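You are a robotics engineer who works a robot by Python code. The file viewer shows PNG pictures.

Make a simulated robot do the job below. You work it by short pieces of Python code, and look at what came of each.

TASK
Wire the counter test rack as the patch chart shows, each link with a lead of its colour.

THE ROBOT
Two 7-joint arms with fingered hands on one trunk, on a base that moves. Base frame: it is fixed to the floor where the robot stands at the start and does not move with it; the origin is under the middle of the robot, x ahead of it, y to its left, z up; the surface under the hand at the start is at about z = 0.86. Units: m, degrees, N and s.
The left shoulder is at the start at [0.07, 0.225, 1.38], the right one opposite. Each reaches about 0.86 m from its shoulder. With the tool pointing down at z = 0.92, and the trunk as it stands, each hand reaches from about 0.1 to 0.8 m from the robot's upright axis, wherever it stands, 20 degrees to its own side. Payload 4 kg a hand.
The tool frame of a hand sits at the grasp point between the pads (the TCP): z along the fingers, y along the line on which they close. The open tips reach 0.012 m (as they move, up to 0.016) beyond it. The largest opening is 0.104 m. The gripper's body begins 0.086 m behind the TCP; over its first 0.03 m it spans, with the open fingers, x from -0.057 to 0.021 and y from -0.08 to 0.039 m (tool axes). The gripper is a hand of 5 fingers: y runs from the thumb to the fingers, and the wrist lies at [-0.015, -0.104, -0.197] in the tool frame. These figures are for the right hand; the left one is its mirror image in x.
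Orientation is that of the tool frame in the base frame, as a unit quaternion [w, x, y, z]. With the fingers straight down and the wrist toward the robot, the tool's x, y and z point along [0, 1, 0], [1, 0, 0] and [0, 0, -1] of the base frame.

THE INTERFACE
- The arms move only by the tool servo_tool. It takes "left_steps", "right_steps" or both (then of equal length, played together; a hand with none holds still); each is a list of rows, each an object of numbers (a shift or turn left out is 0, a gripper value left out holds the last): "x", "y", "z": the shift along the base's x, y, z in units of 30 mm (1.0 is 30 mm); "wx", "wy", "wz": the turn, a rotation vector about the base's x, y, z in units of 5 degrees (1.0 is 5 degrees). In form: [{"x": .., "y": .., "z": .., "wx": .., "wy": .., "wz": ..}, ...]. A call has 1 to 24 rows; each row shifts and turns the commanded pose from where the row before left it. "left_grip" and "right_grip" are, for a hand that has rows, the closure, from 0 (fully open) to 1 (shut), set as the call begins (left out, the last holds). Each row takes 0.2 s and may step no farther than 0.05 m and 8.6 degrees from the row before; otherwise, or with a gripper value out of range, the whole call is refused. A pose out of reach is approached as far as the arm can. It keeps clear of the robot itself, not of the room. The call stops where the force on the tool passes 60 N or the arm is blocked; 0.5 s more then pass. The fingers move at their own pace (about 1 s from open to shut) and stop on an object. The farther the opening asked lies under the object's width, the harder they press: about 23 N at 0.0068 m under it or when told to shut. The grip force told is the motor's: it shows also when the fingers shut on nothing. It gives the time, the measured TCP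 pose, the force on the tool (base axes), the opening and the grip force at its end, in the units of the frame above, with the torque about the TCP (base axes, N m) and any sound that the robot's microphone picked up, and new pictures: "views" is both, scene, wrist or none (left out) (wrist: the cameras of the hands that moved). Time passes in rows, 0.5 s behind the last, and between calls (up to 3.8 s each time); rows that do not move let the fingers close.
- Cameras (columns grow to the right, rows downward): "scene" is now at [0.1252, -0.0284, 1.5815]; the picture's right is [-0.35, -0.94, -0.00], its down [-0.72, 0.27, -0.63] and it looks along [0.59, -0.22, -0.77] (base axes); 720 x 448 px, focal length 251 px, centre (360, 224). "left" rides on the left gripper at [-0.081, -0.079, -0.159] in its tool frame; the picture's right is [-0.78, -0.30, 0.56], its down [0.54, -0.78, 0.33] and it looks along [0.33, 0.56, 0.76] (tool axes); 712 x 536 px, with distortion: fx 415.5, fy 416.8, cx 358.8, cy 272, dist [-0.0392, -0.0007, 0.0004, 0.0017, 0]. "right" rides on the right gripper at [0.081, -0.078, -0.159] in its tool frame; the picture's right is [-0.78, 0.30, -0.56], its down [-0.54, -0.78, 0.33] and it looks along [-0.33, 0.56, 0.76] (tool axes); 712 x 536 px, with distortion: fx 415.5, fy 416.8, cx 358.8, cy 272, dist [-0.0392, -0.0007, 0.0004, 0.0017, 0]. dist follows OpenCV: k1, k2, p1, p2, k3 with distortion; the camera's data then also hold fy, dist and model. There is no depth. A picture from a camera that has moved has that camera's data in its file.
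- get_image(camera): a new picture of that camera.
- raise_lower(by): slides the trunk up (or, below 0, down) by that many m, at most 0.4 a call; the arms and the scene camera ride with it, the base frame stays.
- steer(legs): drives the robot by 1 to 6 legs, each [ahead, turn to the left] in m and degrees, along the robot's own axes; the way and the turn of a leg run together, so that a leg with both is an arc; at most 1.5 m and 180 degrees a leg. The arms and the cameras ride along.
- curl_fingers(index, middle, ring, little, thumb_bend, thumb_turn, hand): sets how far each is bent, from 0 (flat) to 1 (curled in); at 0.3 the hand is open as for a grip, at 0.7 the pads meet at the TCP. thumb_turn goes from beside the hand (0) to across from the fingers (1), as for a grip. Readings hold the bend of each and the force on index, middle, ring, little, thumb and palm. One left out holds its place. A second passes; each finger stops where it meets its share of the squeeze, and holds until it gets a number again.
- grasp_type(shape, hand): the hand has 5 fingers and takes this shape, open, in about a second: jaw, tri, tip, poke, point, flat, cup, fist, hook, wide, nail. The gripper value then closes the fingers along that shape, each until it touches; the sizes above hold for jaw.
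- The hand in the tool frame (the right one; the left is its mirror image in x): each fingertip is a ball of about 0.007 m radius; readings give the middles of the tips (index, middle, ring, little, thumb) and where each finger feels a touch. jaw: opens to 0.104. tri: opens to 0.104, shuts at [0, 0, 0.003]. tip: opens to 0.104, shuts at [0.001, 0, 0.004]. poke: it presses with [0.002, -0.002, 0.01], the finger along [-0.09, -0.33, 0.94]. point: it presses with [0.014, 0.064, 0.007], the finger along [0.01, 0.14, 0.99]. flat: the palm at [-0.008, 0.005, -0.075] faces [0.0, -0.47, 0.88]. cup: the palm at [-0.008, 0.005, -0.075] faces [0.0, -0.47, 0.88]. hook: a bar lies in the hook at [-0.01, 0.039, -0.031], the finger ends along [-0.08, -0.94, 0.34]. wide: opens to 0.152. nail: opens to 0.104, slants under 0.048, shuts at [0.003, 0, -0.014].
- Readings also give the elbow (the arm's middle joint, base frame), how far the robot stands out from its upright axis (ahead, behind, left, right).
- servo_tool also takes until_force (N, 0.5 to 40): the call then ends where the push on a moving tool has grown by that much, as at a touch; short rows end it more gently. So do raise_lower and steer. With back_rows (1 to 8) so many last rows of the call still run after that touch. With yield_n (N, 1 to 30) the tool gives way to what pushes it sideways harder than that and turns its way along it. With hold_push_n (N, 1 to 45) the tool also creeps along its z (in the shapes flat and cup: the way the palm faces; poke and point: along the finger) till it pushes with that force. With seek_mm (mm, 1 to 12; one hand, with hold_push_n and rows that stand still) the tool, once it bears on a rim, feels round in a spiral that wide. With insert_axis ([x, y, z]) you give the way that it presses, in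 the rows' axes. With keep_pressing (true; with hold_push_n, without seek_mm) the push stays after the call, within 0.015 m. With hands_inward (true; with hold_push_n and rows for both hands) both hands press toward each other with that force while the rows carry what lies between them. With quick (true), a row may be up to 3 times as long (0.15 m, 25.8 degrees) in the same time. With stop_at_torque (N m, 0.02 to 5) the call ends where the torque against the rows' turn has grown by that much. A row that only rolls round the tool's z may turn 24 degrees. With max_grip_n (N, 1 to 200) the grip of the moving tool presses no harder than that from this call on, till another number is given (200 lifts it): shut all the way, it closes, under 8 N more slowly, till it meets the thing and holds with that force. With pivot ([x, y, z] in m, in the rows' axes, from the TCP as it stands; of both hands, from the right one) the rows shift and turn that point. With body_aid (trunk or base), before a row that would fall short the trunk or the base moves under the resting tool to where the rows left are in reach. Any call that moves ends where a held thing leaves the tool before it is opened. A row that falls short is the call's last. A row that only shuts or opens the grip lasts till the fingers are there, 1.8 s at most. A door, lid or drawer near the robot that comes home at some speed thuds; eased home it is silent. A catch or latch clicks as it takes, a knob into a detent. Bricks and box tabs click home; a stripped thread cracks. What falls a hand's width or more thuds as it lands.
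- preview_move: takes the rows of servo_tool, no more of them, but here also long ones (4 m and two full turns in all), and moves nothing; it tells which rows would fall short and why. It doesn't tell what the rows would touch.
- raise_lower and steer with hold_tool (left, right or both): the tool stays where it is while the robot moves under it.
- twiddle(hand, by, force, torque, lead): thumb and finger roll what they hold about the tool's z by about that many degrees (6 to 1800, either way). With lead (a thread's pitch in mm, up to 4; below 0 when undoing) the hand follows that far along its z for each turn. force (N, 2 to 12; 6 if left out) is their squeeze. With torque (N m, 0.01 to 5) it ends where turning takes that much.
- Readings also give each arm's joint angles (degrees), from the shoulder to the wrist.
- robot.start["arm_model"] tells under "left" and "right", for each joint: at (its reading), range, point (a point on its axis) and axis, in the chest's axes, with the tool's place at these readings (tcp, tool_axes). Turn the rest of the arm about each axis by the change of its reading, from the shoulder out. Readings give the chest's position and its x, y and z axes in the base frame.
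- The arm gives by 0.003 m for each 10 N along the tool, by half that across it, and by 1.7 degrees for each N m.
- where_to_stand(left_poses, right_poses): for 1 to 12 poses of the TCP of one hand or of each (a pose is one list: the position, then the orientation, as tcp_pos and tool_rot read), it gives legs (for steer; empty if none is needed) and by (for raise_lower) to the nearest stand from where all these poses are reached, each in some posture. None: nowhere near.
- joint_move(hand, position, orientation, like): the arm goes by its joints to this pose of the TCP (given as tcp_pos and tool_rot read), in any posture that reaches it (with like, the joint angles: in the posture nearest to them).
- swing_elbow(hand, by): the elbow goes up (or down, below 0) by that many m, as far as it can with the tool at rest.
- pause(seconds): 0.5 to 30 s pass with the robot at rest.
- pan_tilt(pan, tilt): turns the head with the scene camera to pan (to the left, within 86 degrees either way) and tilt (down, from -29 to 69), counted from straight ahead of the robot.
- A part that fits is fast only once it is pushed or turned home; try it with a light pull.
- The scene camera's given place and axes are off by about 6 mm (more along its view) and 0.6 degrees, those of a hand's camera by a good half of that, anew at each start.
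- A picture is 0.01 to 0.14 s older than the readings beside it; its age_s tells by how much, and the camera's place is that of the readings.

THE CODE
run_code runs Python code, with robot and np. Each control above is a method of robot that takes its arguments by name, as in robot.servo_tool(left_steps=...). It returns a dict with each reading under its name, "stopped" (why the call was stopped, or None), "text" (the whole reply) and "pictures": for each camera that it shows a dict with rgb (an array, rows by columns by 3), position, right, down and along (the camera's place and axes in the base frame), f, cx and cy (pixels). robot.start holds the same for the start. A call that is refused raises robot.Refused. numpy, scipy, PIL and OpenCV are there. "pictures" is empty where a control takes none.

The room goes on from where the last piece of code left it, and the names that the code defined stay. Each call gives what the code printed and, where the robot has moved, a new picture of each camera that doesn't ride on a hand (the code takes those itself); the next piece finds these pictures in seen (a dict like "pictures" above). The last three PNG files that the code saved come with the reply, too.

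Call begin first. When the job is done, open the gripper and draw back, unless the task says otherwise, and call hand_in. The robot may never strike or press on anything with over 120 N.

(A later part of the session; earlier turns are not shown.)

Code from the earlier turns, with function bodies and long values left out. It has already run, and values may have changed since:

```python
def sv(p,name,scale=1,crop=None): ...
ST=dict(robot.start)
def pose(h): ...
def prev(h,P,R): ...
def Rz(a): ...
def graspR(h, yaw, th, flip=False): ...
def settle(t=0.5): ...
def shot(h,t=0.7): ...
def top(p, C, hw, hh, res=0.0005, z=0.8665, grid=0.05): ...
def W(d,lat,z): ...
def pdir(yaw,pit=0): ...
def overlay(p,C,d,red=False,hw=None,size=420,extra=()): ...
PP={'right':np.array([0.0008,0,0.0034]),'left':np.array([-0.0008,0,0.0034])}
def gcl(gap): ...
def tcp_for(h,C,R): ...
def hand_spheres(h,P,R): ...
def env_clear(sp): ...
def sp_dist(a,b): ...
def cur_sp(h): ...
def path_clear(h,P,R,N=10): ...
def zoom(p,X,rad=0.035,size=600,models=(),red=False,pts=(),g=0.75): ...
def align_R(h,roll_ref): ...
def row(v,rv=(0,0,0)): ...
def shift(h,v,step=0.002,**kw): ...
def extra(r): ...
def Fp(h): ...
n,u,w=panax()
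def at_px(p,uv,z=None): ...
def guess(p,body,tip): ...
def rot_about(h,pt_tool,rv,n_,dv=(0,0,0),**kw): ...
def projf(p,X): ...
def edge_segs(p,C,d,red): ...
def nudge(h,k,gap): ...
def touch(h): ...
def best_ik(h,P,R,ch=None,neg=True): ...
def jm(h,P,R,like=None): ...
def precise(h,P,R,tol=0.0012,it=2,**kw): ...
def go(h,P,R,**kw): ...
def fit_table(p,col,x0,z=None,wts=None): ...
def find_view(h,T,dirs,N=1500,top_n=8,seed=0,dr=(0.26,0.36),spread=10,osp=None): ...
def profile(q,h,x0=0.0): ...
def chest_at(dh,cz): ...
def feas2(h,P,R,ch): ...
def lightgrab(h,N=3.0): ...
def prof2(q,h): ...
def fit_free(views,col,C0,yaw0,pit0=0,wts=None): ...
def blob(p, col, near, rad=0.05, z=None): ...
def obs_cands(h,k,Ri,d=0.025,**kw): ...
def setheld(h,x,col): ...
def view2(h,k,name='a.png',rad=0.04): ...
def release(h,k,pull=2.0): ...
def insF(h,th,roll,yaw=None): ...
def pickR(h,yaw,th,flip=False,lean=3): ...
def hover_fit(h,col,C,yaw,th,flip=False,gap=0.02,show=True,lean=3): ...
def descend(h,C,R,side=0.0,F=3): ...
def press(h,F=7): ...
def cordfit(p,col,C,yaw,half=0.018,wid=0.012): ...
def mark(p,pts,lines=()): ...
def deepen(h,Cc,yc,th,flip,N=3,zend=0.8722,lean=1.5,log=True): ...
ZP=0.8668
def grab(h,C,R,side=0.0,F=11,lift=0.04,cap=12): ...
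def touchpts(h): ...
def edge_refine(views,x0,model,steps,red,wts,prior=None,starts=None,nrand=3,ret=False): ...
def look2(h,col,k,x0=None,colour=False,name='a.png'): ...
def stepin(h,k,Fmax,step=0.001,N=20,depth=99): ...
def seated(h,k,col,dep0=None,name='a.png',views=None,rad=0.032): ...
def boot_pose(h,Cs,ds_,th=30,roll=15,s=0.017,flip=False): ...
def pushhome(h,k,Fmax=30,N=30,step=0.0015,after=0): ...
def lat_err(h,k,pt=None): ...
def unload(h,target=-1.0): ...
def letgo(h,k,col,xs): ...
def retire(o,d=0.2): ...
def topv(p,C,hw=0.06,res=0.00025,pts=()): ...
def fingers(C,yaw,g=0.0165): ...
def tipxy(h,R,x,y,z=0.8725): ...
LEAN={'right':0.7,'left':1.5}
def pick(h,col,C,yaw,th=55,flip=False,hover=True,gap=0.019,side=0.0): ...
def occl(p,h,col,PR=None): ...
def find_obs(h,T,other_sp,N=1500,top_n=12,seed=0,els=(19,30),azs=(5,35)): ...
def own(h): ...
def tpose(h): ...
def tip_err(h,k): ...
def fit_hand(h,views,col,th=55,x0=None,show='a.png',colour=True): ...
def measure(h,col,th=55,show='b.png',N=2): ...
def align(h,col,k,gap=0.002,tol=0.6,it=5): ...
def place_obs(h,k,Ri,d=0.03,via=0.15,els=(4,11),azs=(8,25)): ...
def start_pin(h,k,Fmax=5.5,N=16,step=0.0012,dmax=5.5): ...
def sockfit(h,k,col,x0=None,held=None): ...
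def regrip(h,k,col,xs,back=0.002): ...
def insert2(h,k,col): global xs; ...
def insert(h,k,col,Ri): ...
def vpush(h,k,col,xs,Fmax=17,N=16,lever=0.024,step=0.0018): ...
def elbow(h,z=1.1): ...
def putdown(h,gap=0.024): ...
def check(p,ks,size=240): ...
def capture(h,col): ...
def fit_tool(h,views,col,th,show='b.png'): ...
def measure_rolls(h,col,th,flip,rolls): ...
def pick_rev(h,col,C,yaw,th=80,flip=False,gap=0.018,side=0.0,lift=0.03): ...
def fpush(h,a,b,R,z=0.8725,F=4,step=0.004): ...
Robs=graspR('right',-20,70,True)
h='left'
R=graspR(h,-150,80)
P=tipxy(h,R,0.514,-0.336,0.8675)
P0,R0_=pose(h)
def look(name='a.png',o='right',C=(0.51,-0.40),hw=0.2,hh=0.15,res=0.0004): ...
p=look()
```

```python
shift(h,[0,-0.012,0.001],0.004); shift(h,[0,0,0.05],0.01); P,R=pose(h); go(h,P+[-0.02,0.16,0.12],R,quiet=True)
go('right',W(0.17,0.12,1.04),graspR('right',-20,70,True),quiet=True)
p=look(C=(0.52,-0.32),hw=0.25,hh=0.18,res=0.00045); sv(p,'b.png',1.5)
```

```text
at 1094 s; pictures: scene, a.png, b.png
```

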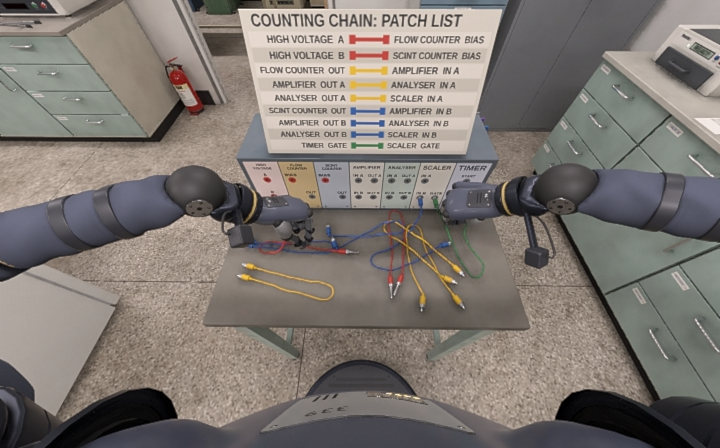

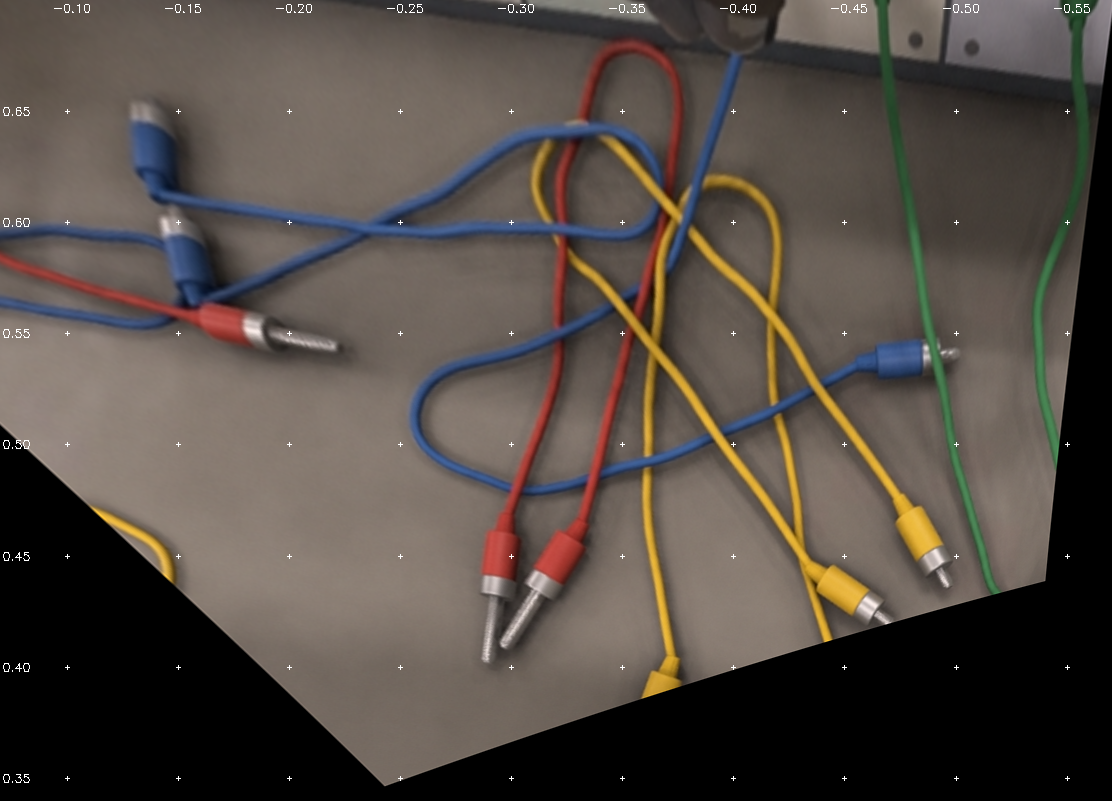

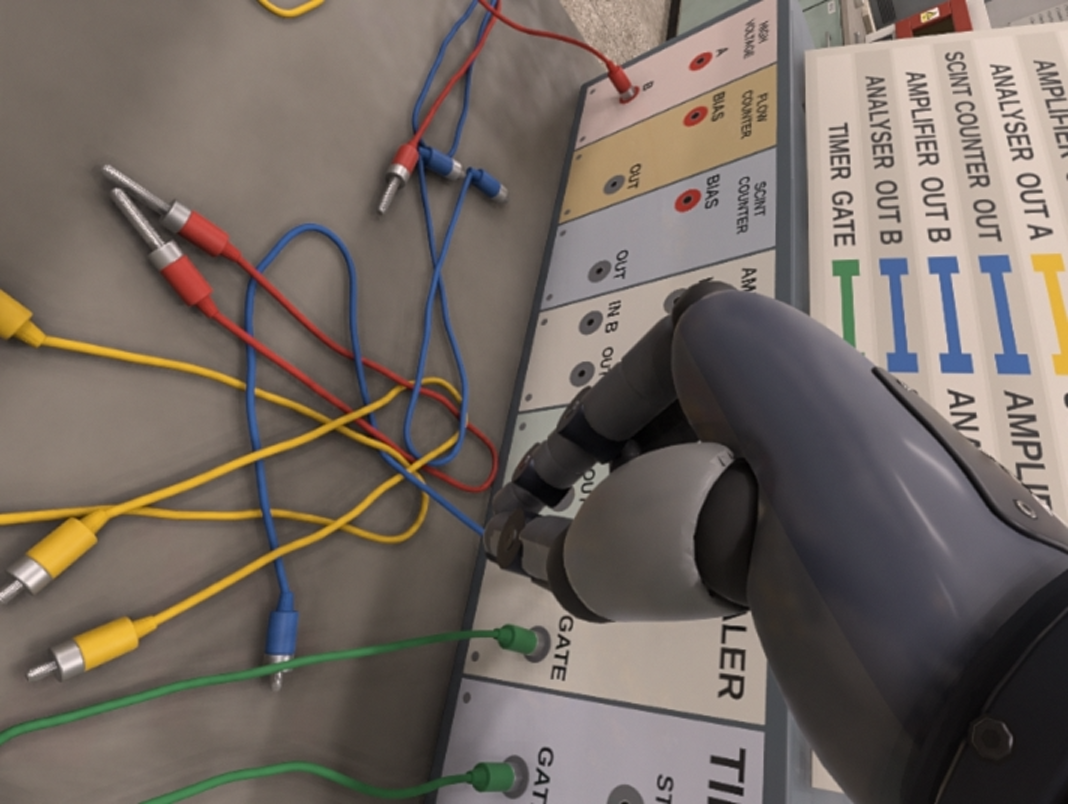

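```python
def margin(h,P,R):
    m,q=best_ik(h,P,R); return -1 if m is None else m
def options(h,C,yaw,C2=None,dyaw=0,ths=(60,80)):
    out=[]
    for flip in (False,True):
        for rev in (0,180):
            for th in ths:
                R=pickR(h,yaw+rev,th,flip,LEAN[h]); P=tcp_for(h,C,R)+[0,0,0.005]; m=margin(h,P,R)
                sp=hand_spheres(h,P,R)[1:]; cl=env_clear(sp[1:]); m2=99; cl2=1
                if m>0 and C2 is not None:
                    R2=Rz(dyaw)@R; P2=tcp_for(h,np.r_[C2[:2],ZP],R2)+[0,0,0.005]; m2=margin(h,P2,R2); cl2=env_clear(hand_spheres(h,P2,R2)[2:])
                if m>0 and m2>0: out.append((flip,rev,th,round(m),round(m2),round(cl,3),round(cl2,3),'ok' if 'every row' in prev(h,P+[0,0,0.06],R) else 'jm'))
    for o in out: print(h,o)
def pickg(h,col,C,yaw,flip,rev,th,gap=0.018,side=0.0,lift=0.03,cap=12,off=0.0):
    R=pickR(h,yaw+rev,th,flip,LEAN[h]); P=tcp_for(h,C,R); Ph=P+[0,0,0.06]-(0 if flip else 0.035)*pdir(yaw+rev)
    pc=path_clear(h,Ph,R); print('clear',pc)
    if min(pc)<0.012: raise RuntimeError('too close')
    go(h,Ph,R,grip=gcl(gap),max_grip_n=200,quiet=True); p=shot(h)
    C,yaw,_=fit_table(p,col,[C[0],C[1],yaw]); print('plug',C,yaw); im=overlay(p,C,pdir(yaw),red=col=='r',size=360)
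    R=pickR(h,yaw+rev,th,flip,LEAN[h]); ok=grab(h,C+off*pdir(yaw),R,side,lift=lift,cap=cap); p=shot(h); P_,R_=pose(h)
    sv(np.hstack([im,overlay(p,P_+R_@PP[h],pdir(yaw),red=col=='r',size=360)]),'b.png')
    if not ok or touchpts(h) is None: raise RuntimeError('not picked')
    return yaw
def carry(h,pts,dyaw=0,ds=0.012,da=4,F=None):
    P0,R0_=pose(h); c0=P0+R0_@PP[h]; pts=[np.array(q,float) for q in pts]; L=np.cumsum([np.linalg.norm(b-a) for a,b in zip([c0]+pts[:-1],pts)])
    for q,l in zip(pts,L):
        R=Rz(dyaw*l/L[-1])@R0_; go(h,q-R@PP[h],R,ds=ds,da=da,quiet=True)
        if touchpts(h) is None: raise RuntimeError('slipped near %s'%np.round(q,3))
    print('carried',np.round(pose(h)[0],3),ST[h+'_force'],touch(h))
def lay(h,gap=0.024,up=0.07):
    putdown(h,gap); P,R=pose(h); shift(h,-R[:,2]*0.03,0.008); shift(h,[0,0,up-0.025],0.02)
C,yaw,_=fit_table(p,'y',[0.461,-0.485,-155]); print(C,yaw)
options('right',C,yaw,[0.615,-0.215],-70); options('left',C,yaw,[0.615,-0.215],-70)
```

```text
[ 0.4597 -0.4831  0.8668] -149.8448972792784
right (False, 0, 60, 9, 35, np.float64(-0.004), np.float64(-0.012), 'ok')
right (False, 0, 80, 18, 40, np.float64(0.043), np.float64(0.01), 'ok')
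right (True, 180, 60, 43, 40, np.float64(0.047), np.float64(0.047), 'ok')
right (True, 180, 80, 37, 43, np.float64(0.051), np.float64(0.036), 'ok')
left (False, 0, 80, 12, 22, np.float64(0.043), np.float64(-0.055), 'jm')
left (True, 180, 80, 7, 39, np.float64(0.051), np.float64(-0.005), 'jm')
at 1094 s; pictures: scene
```

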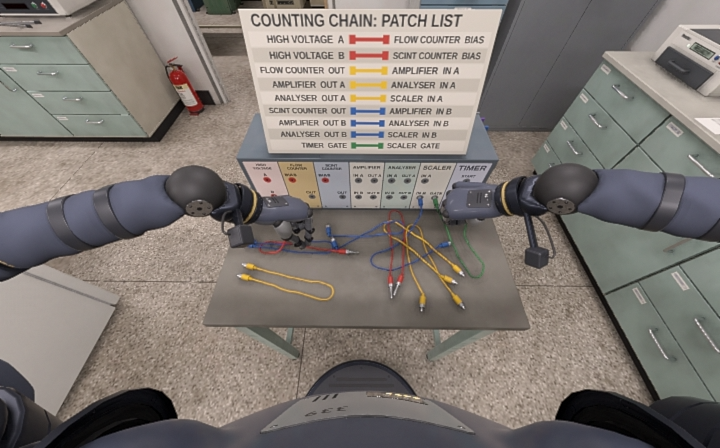

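```python
P,R=pose('left'); go('left',P+[0.0,0.14,0.03],R,quiet=True)
h='right'; pickg(h,'y',C,yaw,True,180,80,gap=0.017)
carry(h,[[0.455,-0.46,0.925],[0.46,-0.37,0.93],[0.51,-0.275,0.925],[0.595,-0.225,0.90]],-90)
p=shot(h); sv(p,'a.png',1.3); print(ST['right_joint angles'])
```

```text
clear (np.float64(0.051), np.float64(0.373))
plug [ 0.4586 -0.4815  0.8668] -149.9866939548738
STOP: stopped in row 6 (right hand): the force on the tool changed by as much as was asked; the commanded pose now lies on the row's line, as far along as the tool got
down: off [ 1.1 -1.   1.4] [0.18, -0.08, 1.63]  [[0.0036, 0.0173, 0.0116], -, -, -, [0.0031, -0.0192, 0.0122]]
press [-0.12, -2.38, 12.35] [ 0.4598 -0.4823  0.872 ]  [[0.0031, 0.0169, 0.0124], -, -, -, [0.0038, -0.0192, 0.0117]]
closed 0.0074 5.1  [[0.0023, 0.0121, 0.0103], -, -, -, [-0.0003, -0.0066, 0.0046]]
right P [ 0.4595 -0.4836  0.8971] gap 0.0077 grip 5.2 F [0.27, 0.03, -0.16] T [-0.03, 0.0, 0.0] ff [5.6, 0.0, 0.0, 0.0, 5.7, 0.0] tips [0.0008, 0.0107, 0.0035] [0.0002, -0.0114, 0.003] ['right_touch: [[0.0002, 0.0074, 0.0051], -, -, -, [0.0015, -0.007, 0.0056]]']
carried [ 0.595 -0.224  0.903] [-0.2, -1.4, -0.3]  [[0.0008, 0.0057, 0.0067], -, -, -, [0.0012, -0.0068, 0.0049]]
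[62.7, 20.8, -93.9, 96.5, 27.7, -61.5, 50.5]
at 1123 s; pictures: scene, b.png, a.png
```

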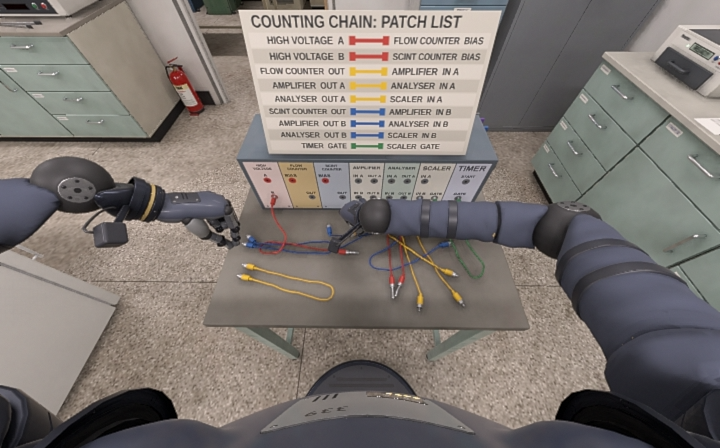

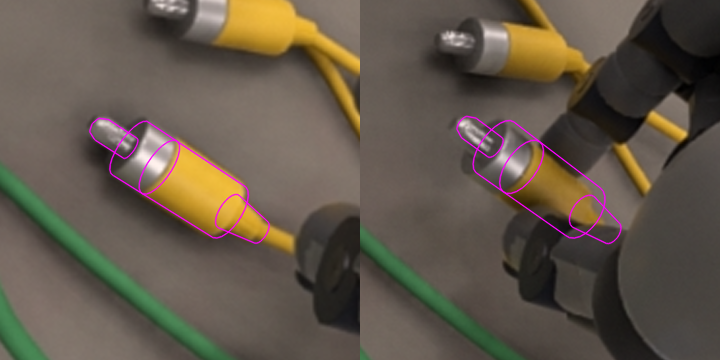

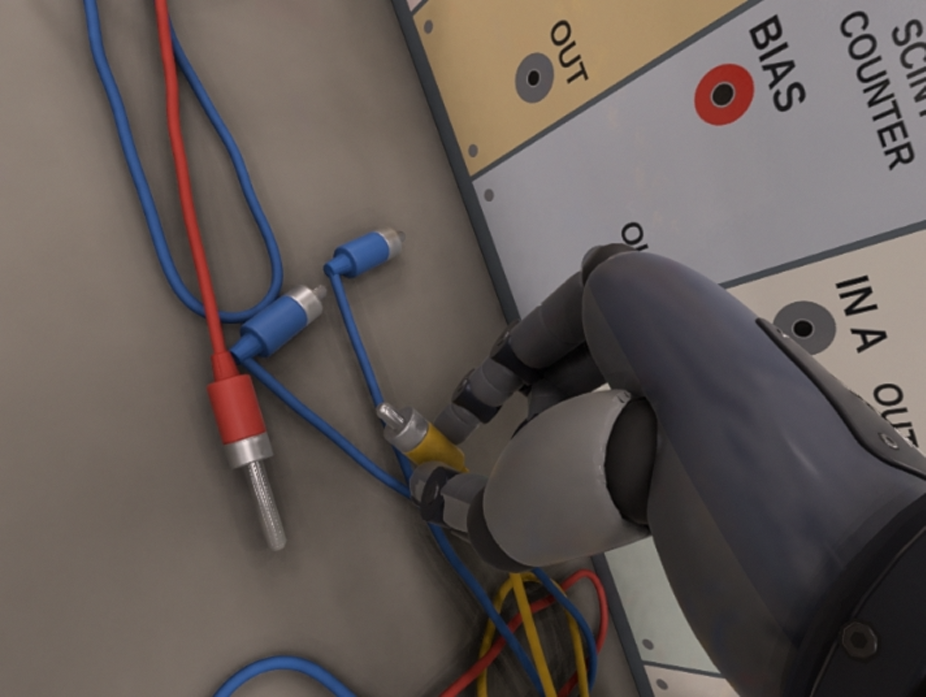

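```python
print(path_clear(h,pose(h)[0]+[0.033,-0.005,-0.025],pose(h)[1]))
carry(h,[[0.628,-0.23,0.89]],0); lay(h,0.021)
def overview(C=(0.52,-0.32),hw=0.25,hh=0.18,res=0.0005,at=(0.20,0.10,1.04)):
    go('right',W(*at),graspR('right',-20,72,True),quiet=True); return look(C=C,hw=hw,hh=hh,res=res)
P,R=pose(h); go(h,P+[-0.06,-0.03,0.05],R,quiet=True)
p=overview()
```

```text
(np.float64(-0.001), np.float64(0.142))
carried [ 0.628 -0.231  0.894] [-0.3, -0.1, 0.8]  [[0.0011, 0.005, 0.0052], -, -, -, [0.0014, -0.0067, 0.0056]]
STOP: stopped in row 7 (right hand): the force on the tool changed by as much as was asked; the commanded pose now lies on the row's line, as far along as the tool got
at 1135 s; pictures: scene, a.png
```

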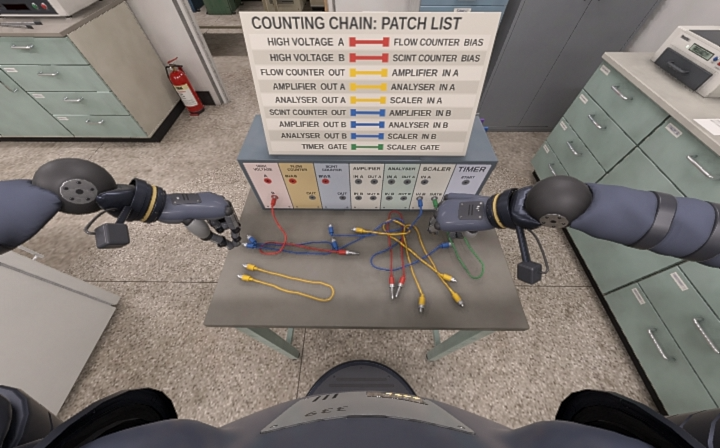

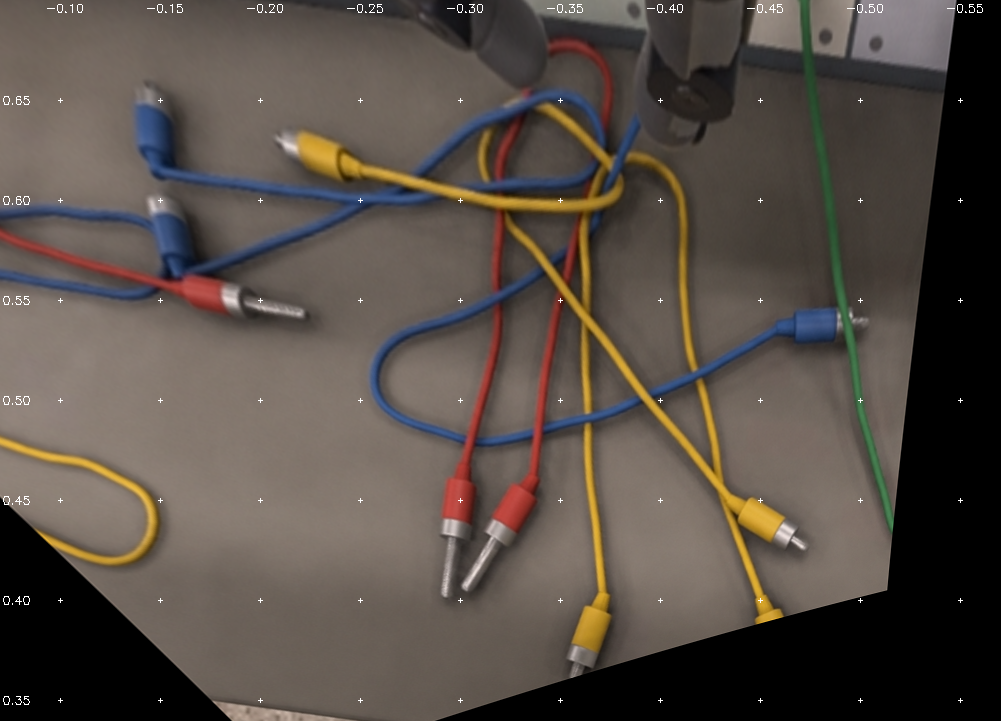

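```python
C,yaw,_=fit_table(p,'y',[0.44,-0.45,-125]); print(C,yaw)
options('right',C,yaw,[0.505,-0.17],-95)
```

```text
[ 0.4401 -0.4499  0.8668] -121.55861341339545
right (False, 0, 60, 3, 40, np.float64(0.026), np.float64(0.026), 'ok')
right (False, 0, 80, 12, 45, np.float64(0.043), np.float64(0.043), 'ok')
right (False, 180, 80, 17, 3, np.float64(0.043), np.float64(0.043), 'ok')
right (True, 180, 60, 27, 37, np.float64(0.047), np.float64(0.047), 'ok')
right (True, 180, 80, 26, 40, np.float64(0.051), np.float64(0.051), 'ok')
at 1135 s; pictures: scene
```

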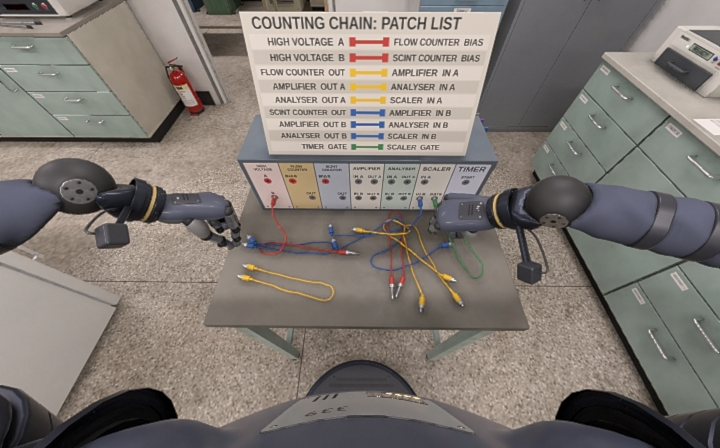

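```python
pickg(h,'y',C,yaw,True,180,80,gap=0.016,off=0.004)
carry(h,[[0.44,-0.42,0.925],[0.435,-0.32,0.93],[0.47,-0.22,0.925],[0.51,-0.165,0.89]],-100)
lay(h,0.022); p=overview(at=(0.22,0.10,1.04))
```

```text
clear (np.float64(0.051), np.float64(0.347))
plug [ 0.4395 -0.4492  0.8668] -121.25521475702253
STOP: stopped in row 6 (right hand): the force on the tool changed by as much as was asked; the commanded pose now lies on the row's line, as far along as the tool got
down: off [-0.5  0.7  5. ] [-0.06, -0.97, 1.82] None
press [-1.2, -0.89, 11.28] [ 0.4376 -0.4525  0.8727] None
closed 0.004 5.0  [[0.0021, 0.0067, 0.006], -, -, -, [0.0003, -0.0078, 0.0056]]
right P [ 0.4373 -0.452   0.8993] gap 0.0037 grip 12.4 F [-0.06, -0.25, -0.57] T [-0.02, 0.02, 0.04] ff [10.4, 0.0, 0.0, 0.0, 10.7, 0.1] tips [0.0013, 0.01, 0.0044] [-0.001, -0.0124, 0.0031] ['right_touch: [[0.0021, 0.0057, 0.0061], -, -, -, [-0.001, -0.0074, 0.0055]]']
carried [ 0.51  -0.166  0.895] [-0.7, -0.6, -0.2]  [[0.0021, 0.0067, 0.0066], -, -, -, [0.0003, -0.0069, 0.0062]]
STOP: stopped in row 8 (right hand): the force on the tool changed by as much as was asked; the commanded pose now lies on the row's line, as far along as the tool got
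at 1171 s; pictures: scene, b.png, a.png
```

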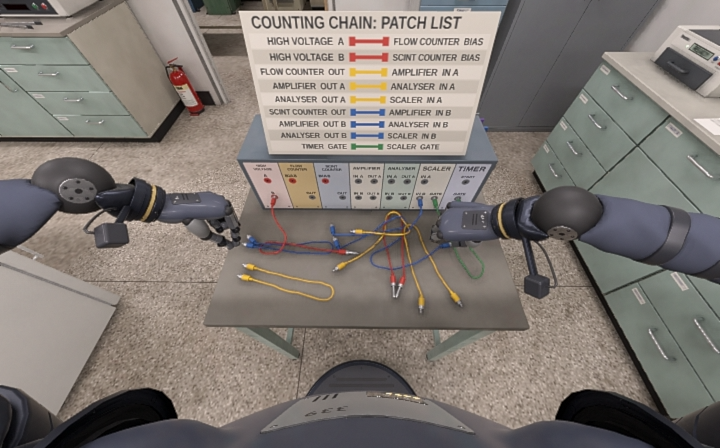

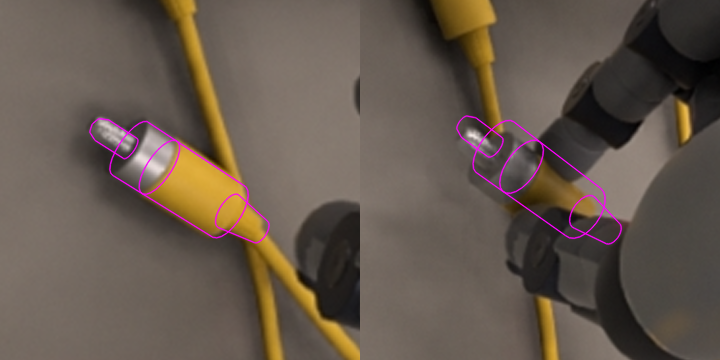

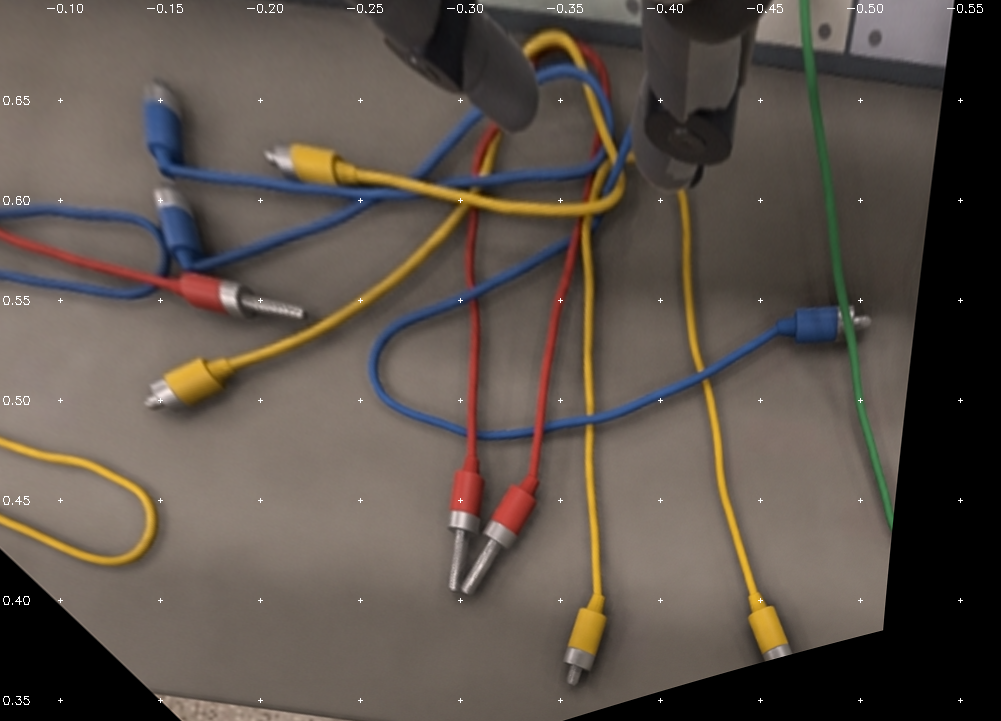

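```python
C,yaw,_=fit_table(p,'b',[0.538,-0.478,-88]); print(C,yaw)
options('right',C,yaw,[0.42,-0.49],-20)
```

```text
[ 0.5363 -0.4772  0.8668] -86.06596012255717
right (False, 0, 60, 3, 3, np.float64(-0.004), np.float64(0.026), 'ok')
right (False, 0, 80, 6, 7, np.float64(-0.017), np.float64(0.043), 'ok')
right (False, 180, 60, 50, 25, np.float64(0.026), np.float64(0.026), 'ok')
right (False, 180, 80, 39, 18, np.float64(0.043), np.float64(0.043), 'ok')
right (True, 0, 60, 35, 22, np.float64(0.047), np.float64(0.047), 'ok')
right (True, 0, 80, 34, 16, np.float64(0.051), np.float64(0.051), 'ok')
right (True, 180, 60, 3, 13, np.float64(-0.044), np.float64(0.047), 'jm')
right (True, 180, 80, 4, 17, np.float64(-0.031), np.float64(0.051), 'ok')
at 1171 s; pictures: scene
```

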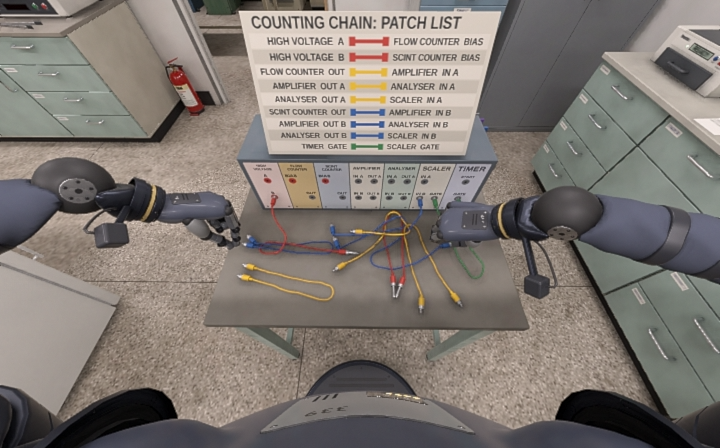

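```python
pickg(h,'b',C,yaw,True,0,60,gap=0.018)
carry(h,[[0.50,-0.475,0.90],[0.45,-0.48,0.90],[0.42,-0.487,0.89]],-12)
lay(h,0.022); p=overview(at=(0.24,0.10,1.04))
```

```text
clear (np.float64(0.05), np.float64(0.3))
right at [ 0.5348 -0.4733  0.9265] err 4.9mm 0.3deg F [0.6, -0.5, 0.2] q [52.8, 47.7, -86.1, 116.7, 11.0, -86.2, 55.1]
plug [ 0.5347 -0.4773  0.8668] -86.87826210942305
STOP: stopped in row 7 (right hand): the force on the tool changed by as much as was asked; the commanded pose now lies on the row's line, as far along as the tool got
down: off [ 3.3 -0.1  3.7] [-0.37, 0.41, 0.81]  [[0.0029, 0.018, 0.0127], -, -, -, -]
press [-2.24, 0.21, 11.75] [ 0.5355 -0.4752  0.8727]  [[0.0029, 0.0198, 0.0128], -, -, -, [0.0028, -0.0202, 0.0122]]
closed 0.006 4.4  [[0.0018, 0.0138, 0.0109], -, -, -, [0.0012, -0.005, 0.005]]
right P [ 0.5372 -0.476   0.8964] gap 0.0057 grip 5.6 F [-0.07, 0.59, -0.02] T [0.03, 0.03, -0.02] ff [6.1, 0.0, 0.1, 0.1, 6.3, 0.0] tips [0.0008, 0.0122, 0.0058] [-0.0004, -0.0121, 0.0028] ['right_touch: [[0.0013, 0.0065, 0.0052], -, -, -, [-0.0002, -0.0056, 0.0037]]']
carried [ 0.42  -0.486  0.892] [0.8, 0.1, 0.1]  [[0.0013, 0.0066, 0.0049], -, -, -, [0.0011, -0.0062, 0.0034]]
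STOP: stopped in row 7 (right hand): the force on the tool changed by as much as was asked; the commanded pose now lies on the row's line, as far along as the tool got
Traceback (most recent call last):
  File "code141", line 3, in <module>
    lay(h,0.022); p=overview(at=(0.24,0.10,1.04))
                    ~~~~~~~~^^^^^^^^^^^^^^^^^^^^^
  File "code137", line 4, in overview
    go('right',W(*at),graspR('right',-20,72,True),quiet=True); return look(C=C,hw=hw,hh=hh,res=res)
    ~~^^^^^^^^^^^^^^^^^^^^^^^^^^^^^^^^^^^^^^^^^^^^^^^^^^^^^^^
  File "code45", line 3, in go
    if 'every row is in reach' not in t: raise RuntimeError('NOT IN REACH '+t.split('\n')[0])
                                         ^^^^^^^^^^^^^^^^^^^^^^^^^^^^^^^^^^^^^^^^^^^^^^^^^^^^
RuntimeError: NOT IN REACH right hand would fall short: row 4, 5, 6 (row 4: joint 4 at its end (1 is at the shoulder); short by 0.012 m and 7.0 degrees; another posture of the arm reaches the last pose; with body_aid the robot looks for a place from which the rows are in reach)
at 1201 s; pictures: scene, b.png
```

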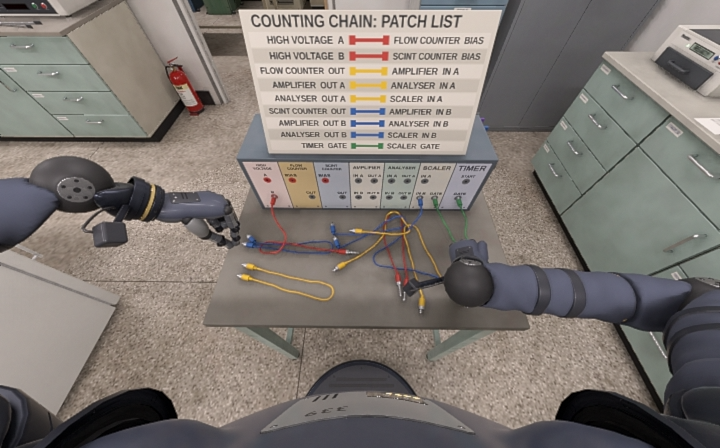

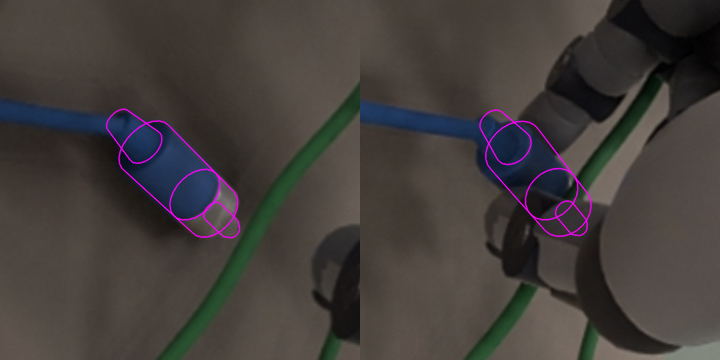

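```python
def overview(C=(0.52,-0.32),hw=0.25,hh=0.18,res=0.0005,at=(0.22,0.10,1.04)):
    R=graspR('right',-20,72,True)
    if 'every row' not in prev('right',W(*at),R): go('right',W(0.17,0.06,0.98),pose('right')[1],quiet=True)
    go('right',W(*at),R,quiet=True); return look(C=C,hw=hw,hh=hh,res=res)
p=overview(at=(0.23,0.09,1.04),C=(0.50,-0.33))
```

```text
at 1205 s; pictures: scene, a.png
```

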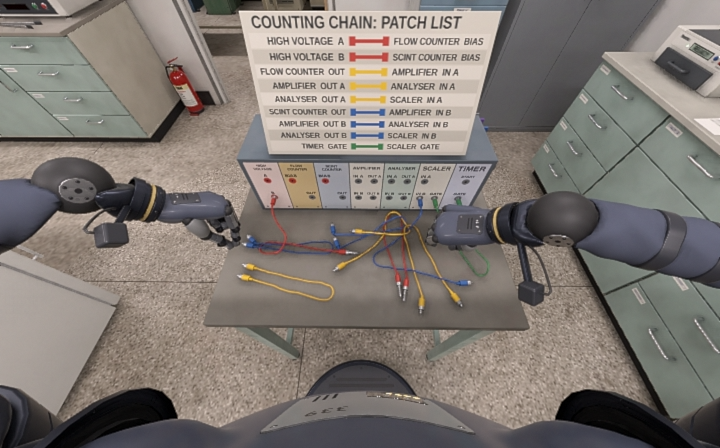

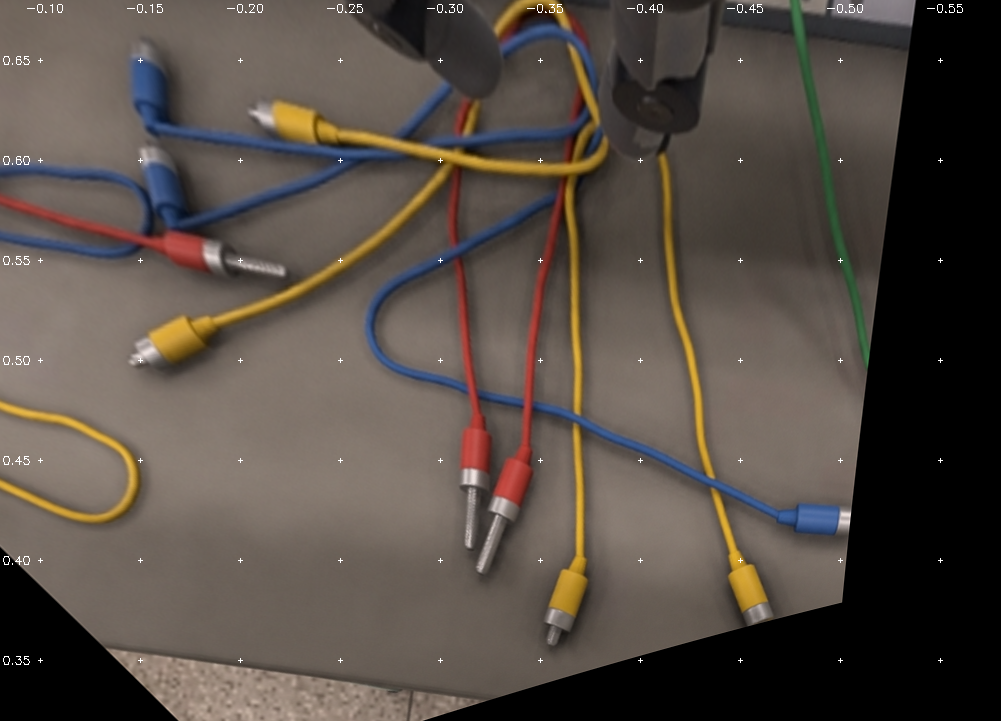

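```python
h='left'
def finger_to(h,x,y,R,F=2):
    P=tipxy(h,R,x,y,0.8675); go(h,P+[0,0,0.06],R,grip=1.0,max_grip_n=5,quiet=True)
    precise(h,P+[0,0,0.016],R); r=shift(h,[0,0,-0.02],0.002,until_force=F); settle(); print('finger',pose(h)[0],ST[h+'_mean force'])
R=graspR(h,-150,80); go(h,[0.47,-0.15,1.0],R,quiet=True)
finger_to(h,0.518,-0.287,R)
shift(h,[-0.022,0.055,0],0.004,until_force=5); p=look(C=(0.50,-0.33),hw=0.25,hh=0.18,res=0.0005); print(ST[h+'_mean force'])
```

```text
left at [ 0.5171 -0.2883  0.8896] err 4.1mm 0.1deg F [0.1, -0.1, 0.0] q [53.9, 24.5, -85.7, 96.4, 50.1, -45.2, 26.2]
STOP: stopped in row 9 (left hand): the force on the tool changed by as much as was asked; the commanded pose now lies on the row's line, as far along as the tool got
finger [ 0.5196 -0.2852  0.873 ] [-0.11, 0.09, 0.66]
[1.73, -2.39, 1.19]
at 1218 s; pictures: scene, a.png
```

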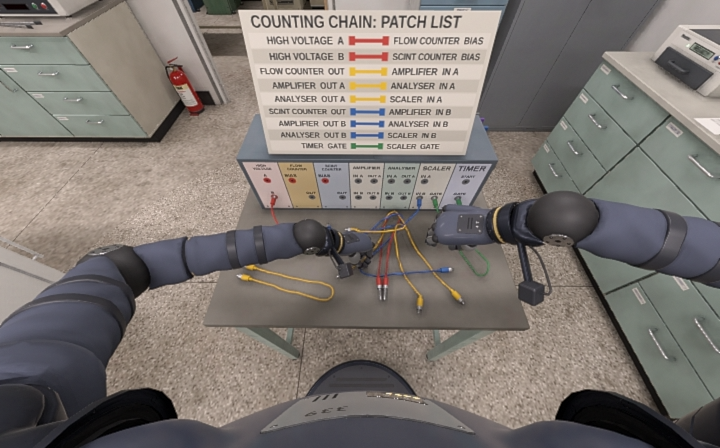

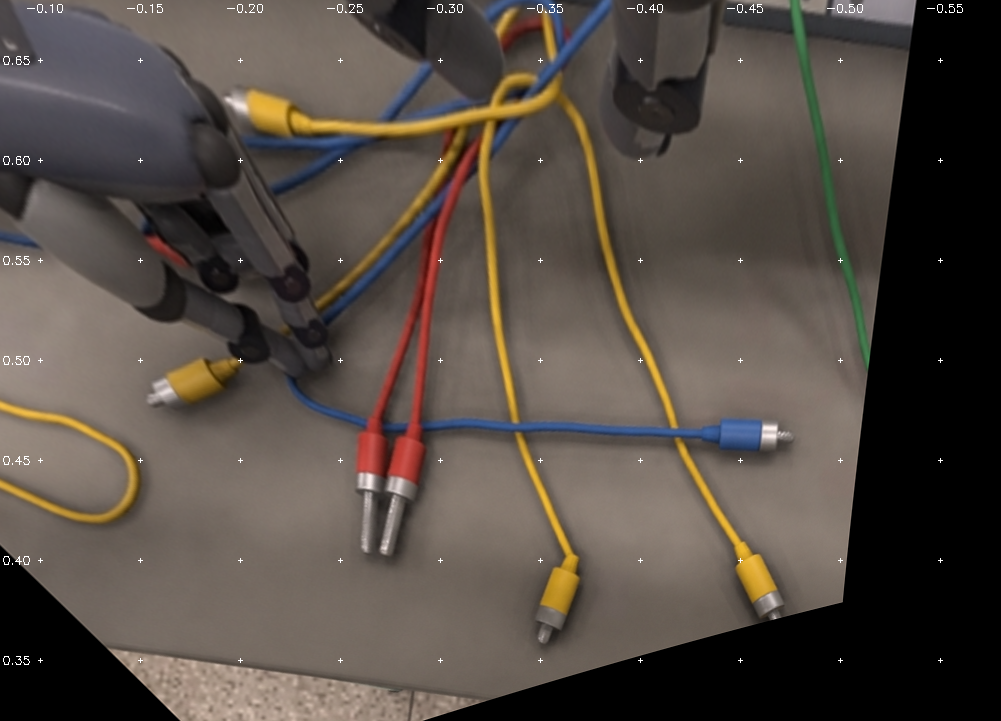

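```python
shift('left',[0.004,-0.005,0.0005],0.003); p=look(C=(0.48,-0.29),hw=0.1,hh=0.09,res=0.00025); print(ST['left_mean force'])
C,yaw,_=fit_table(p,'r',[0.452,-0.283,168]); print(C,yaw)
h='right'; R=pickR(h,yaw+180,70,True,0.5); P=tcp_for(h,C,R)
print(path_clear(h,P+[0,0,0.012],R),prev(h,P+[0,0,0.012],R)[:60])
```

```text
[0.45, -0.56, 0.61]
[ 0.4493 -0.2734  0.8668] 87.62272948148959
(np.float64(0.003), np.float64(-0.02)) every row is in reach
right fingertips at the last pose, as
at 1220 s; pictures: scene, a.png
```

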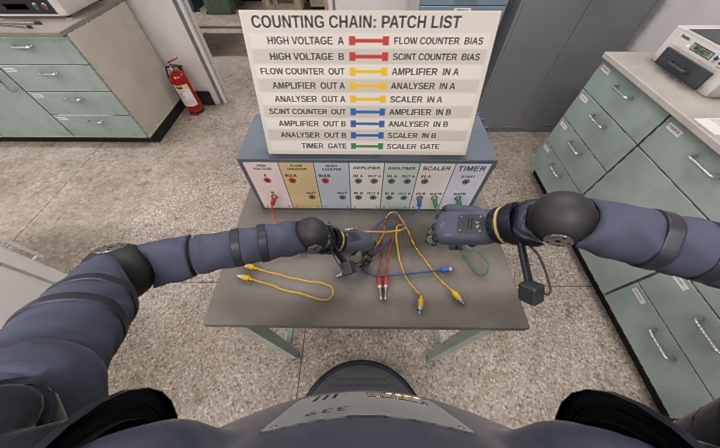

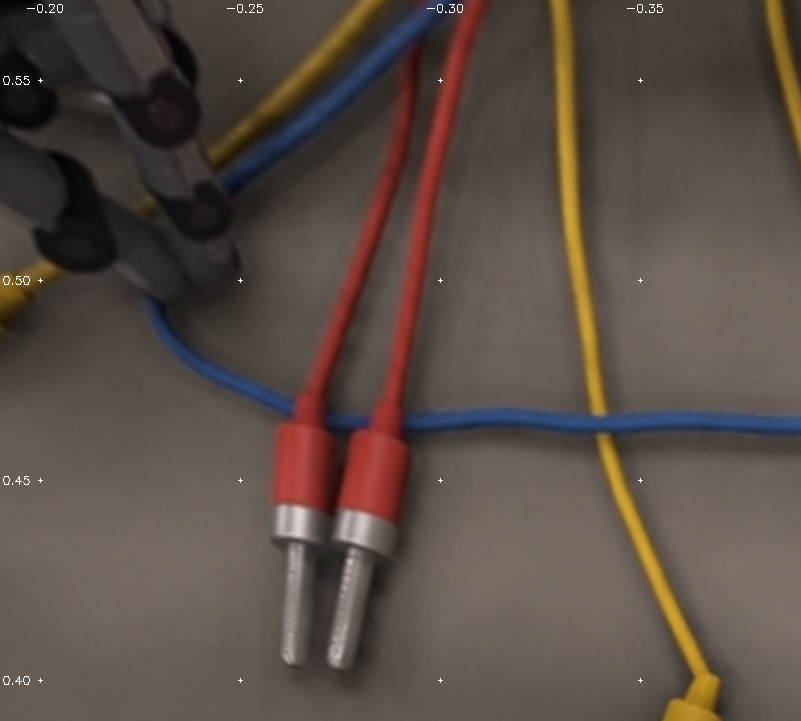

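```python
C=np.array([0.452,-0.283,ZP]); yaw=171
for th in (55,65,75):
    R=pickR(h,yaw+180,th,True,0.5); P=tcp_for(h,C,R)
    print(th,sp_dist(hand_spheres(h,P,R),cur_sp('left')),path_clear(h,P+[0,0,0.06],R),prev(h,P+[0,0,0.012],R)[:200])
```

```text
55 0.01873744176610851 (np.float64(0.05), np.float64(0.016)) every row is in reach
right fingertips at the last pose, as now bent (base frame): [[0.455, -0.265, 0.879], [0.43, -0.283, 0.926], [0.438, -0.287, 0.942], [0.442, -0.289, 0.954], [0.448, -0.302, 0.88]
65 0.01346667456451079 (np.float64(0.051), np.float64(0.011)) every row is in reach
right fingertips at the last pose, as now bent (base frame): [[0.455, -0.266, 0.88], [0.438, -0.285, 0.93], [0.449, -0.29, 0.944], [0.456, -0.292, 0.955], [0.449, -0.302, 0.881]]
75 0.005810460692853209 (np.float64(0.051), np.float64(0.005)) every row is in reach
right fingertips at the last pose, as now bent (base frame): [[0.454, -0.266, 0.879], [0.446, -0.286, 0.931], [0.459, -0.291, 0.943], [0.468, -0.294, 0.953], [0.448, -0.302, 0.88
at 1220 s; pictures: scene
```

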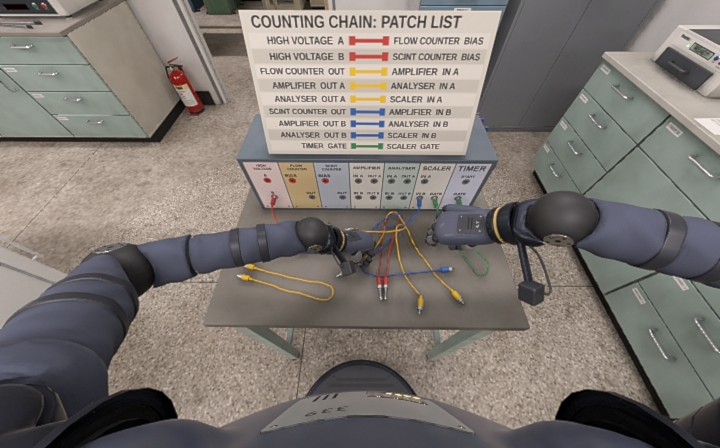

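```python
R=pickR(h,yaw+180,55,True,0.5); P=tcp_for(h,[0.447,-0.2905,ZP],R)
go(h,P+[0,-0.01,0.05],R,grip=gcl(0.018),max_grip_n=200,quiet=True); precise(h,P+[0,0,0.022],R); p=shot(h)
print(ST[h+'_fingertips'][0]); P_,R_=pose(h); tip=P_+R_@np.array(ST[h+'_fingertips'][0]); print(tip)
sv(topv(p,[0.45,-0.285],0.05,0.0002,[tip]),'a.png')
```

```text
[0.0008, 0.0148, 0.0039]
[ 0.4481 -0.2764  0.8882]
at 1225 s; pictures: scene, a.png
```

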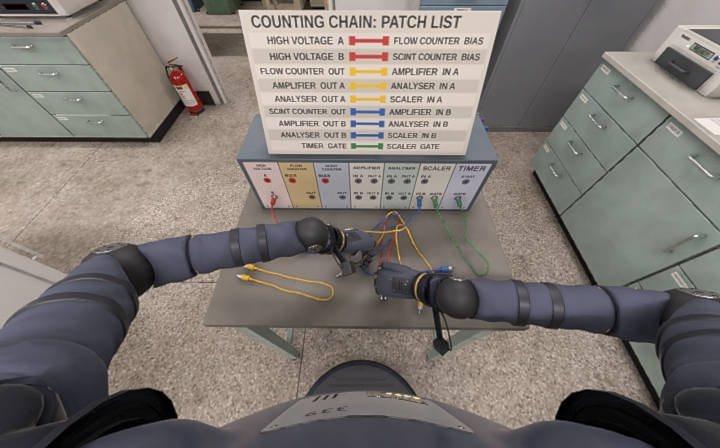

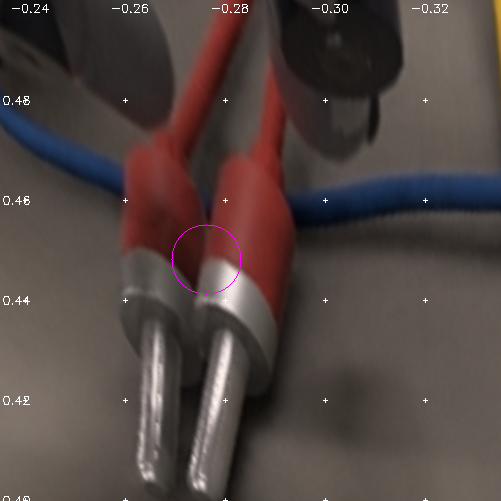

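```python
shift(h,[0.002,0.001,0],0.002); shift(h,[0,0,-0.016],0.0015,until_force=1.5); settle(); print(pose(h)[0]+R@PP[h],ST[h+'_mean force'],touch(h))
shift(h,[0,-0.010,-0.004],0.0015,until_force=6); settle(); print(pose(h)[0]+R@PP[h],ST[h+'_mean force'],touch(h))
shift(h,[0,-0.016,-0.002],0.002,until_force=6); p=shot(h); print(pose(h)[0]+R@PP[h],ST[h+'_mean force'],touch(h))
sv(zoom(p,np.array([0.45,-0.295,ZP]),rad=0.06,size=600)[0],'a.png')
```

```text
STOP: stopped in row 9 (right hand): the force on the tool changed by as much as was asked; the commanded pose now lies on the row's line, as far along as the tool got
[ 0.4493 -0.2907  0.8788] [-0.25, -0.36, 0.66] None
[ 0.4481 -0.301   0.8762] [0.47, 1.13, 2.4]  [[0.0035, 0.0111, 0.006], -, -, -, -]
[ 0.4488 -0.3164  0.8732] [0.07, -0.03, 0.05] None
at 1234 s; pictures: scene, a.png
```

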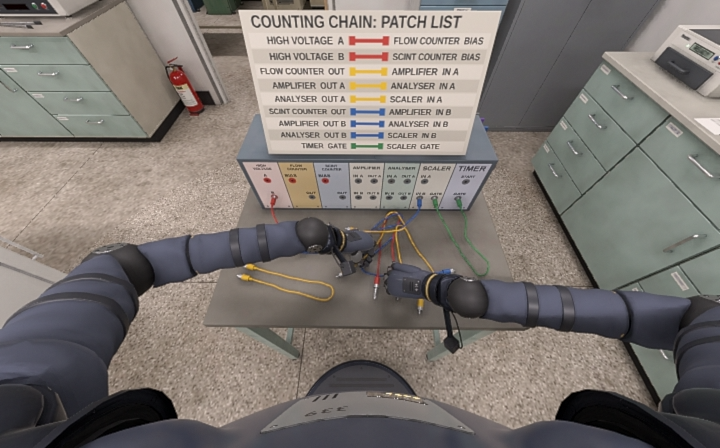

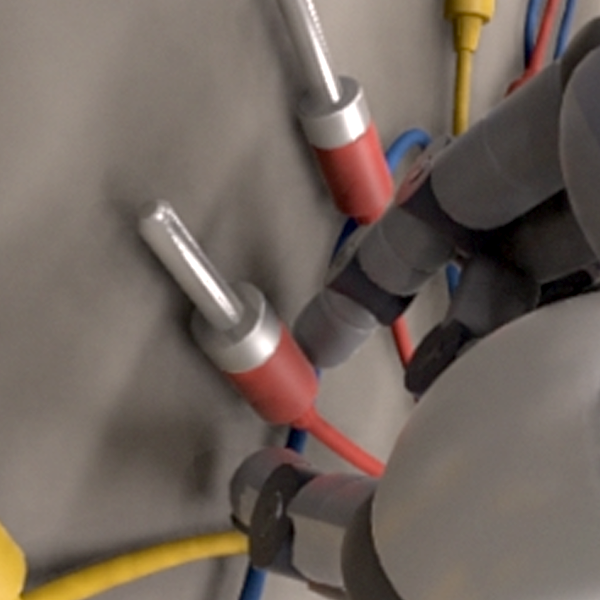

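```python
_,f=zoom(p,np.array([0.45,-0.295,ZP]),rad=0.06,size=600); g=guess(p,f(272,375),f(157,215)); print(g)
shift(h,[0,0.002,0.03],0.005); p=shot(h); C,yaw,_=fit_table(p,'r',g); print(C,yaw)
sv(overlay(p,C,pdir(yaw),red=True),'a.png')
```

```text
[np.float64(0.4478068056347225), np.float64(-0.3119418463742329), np.float64(171.63601678324005)]
[ 0.4448 -0.3107  0.8668] 179.82413212167833
at 1241 s; pictures: scene, a.png
```

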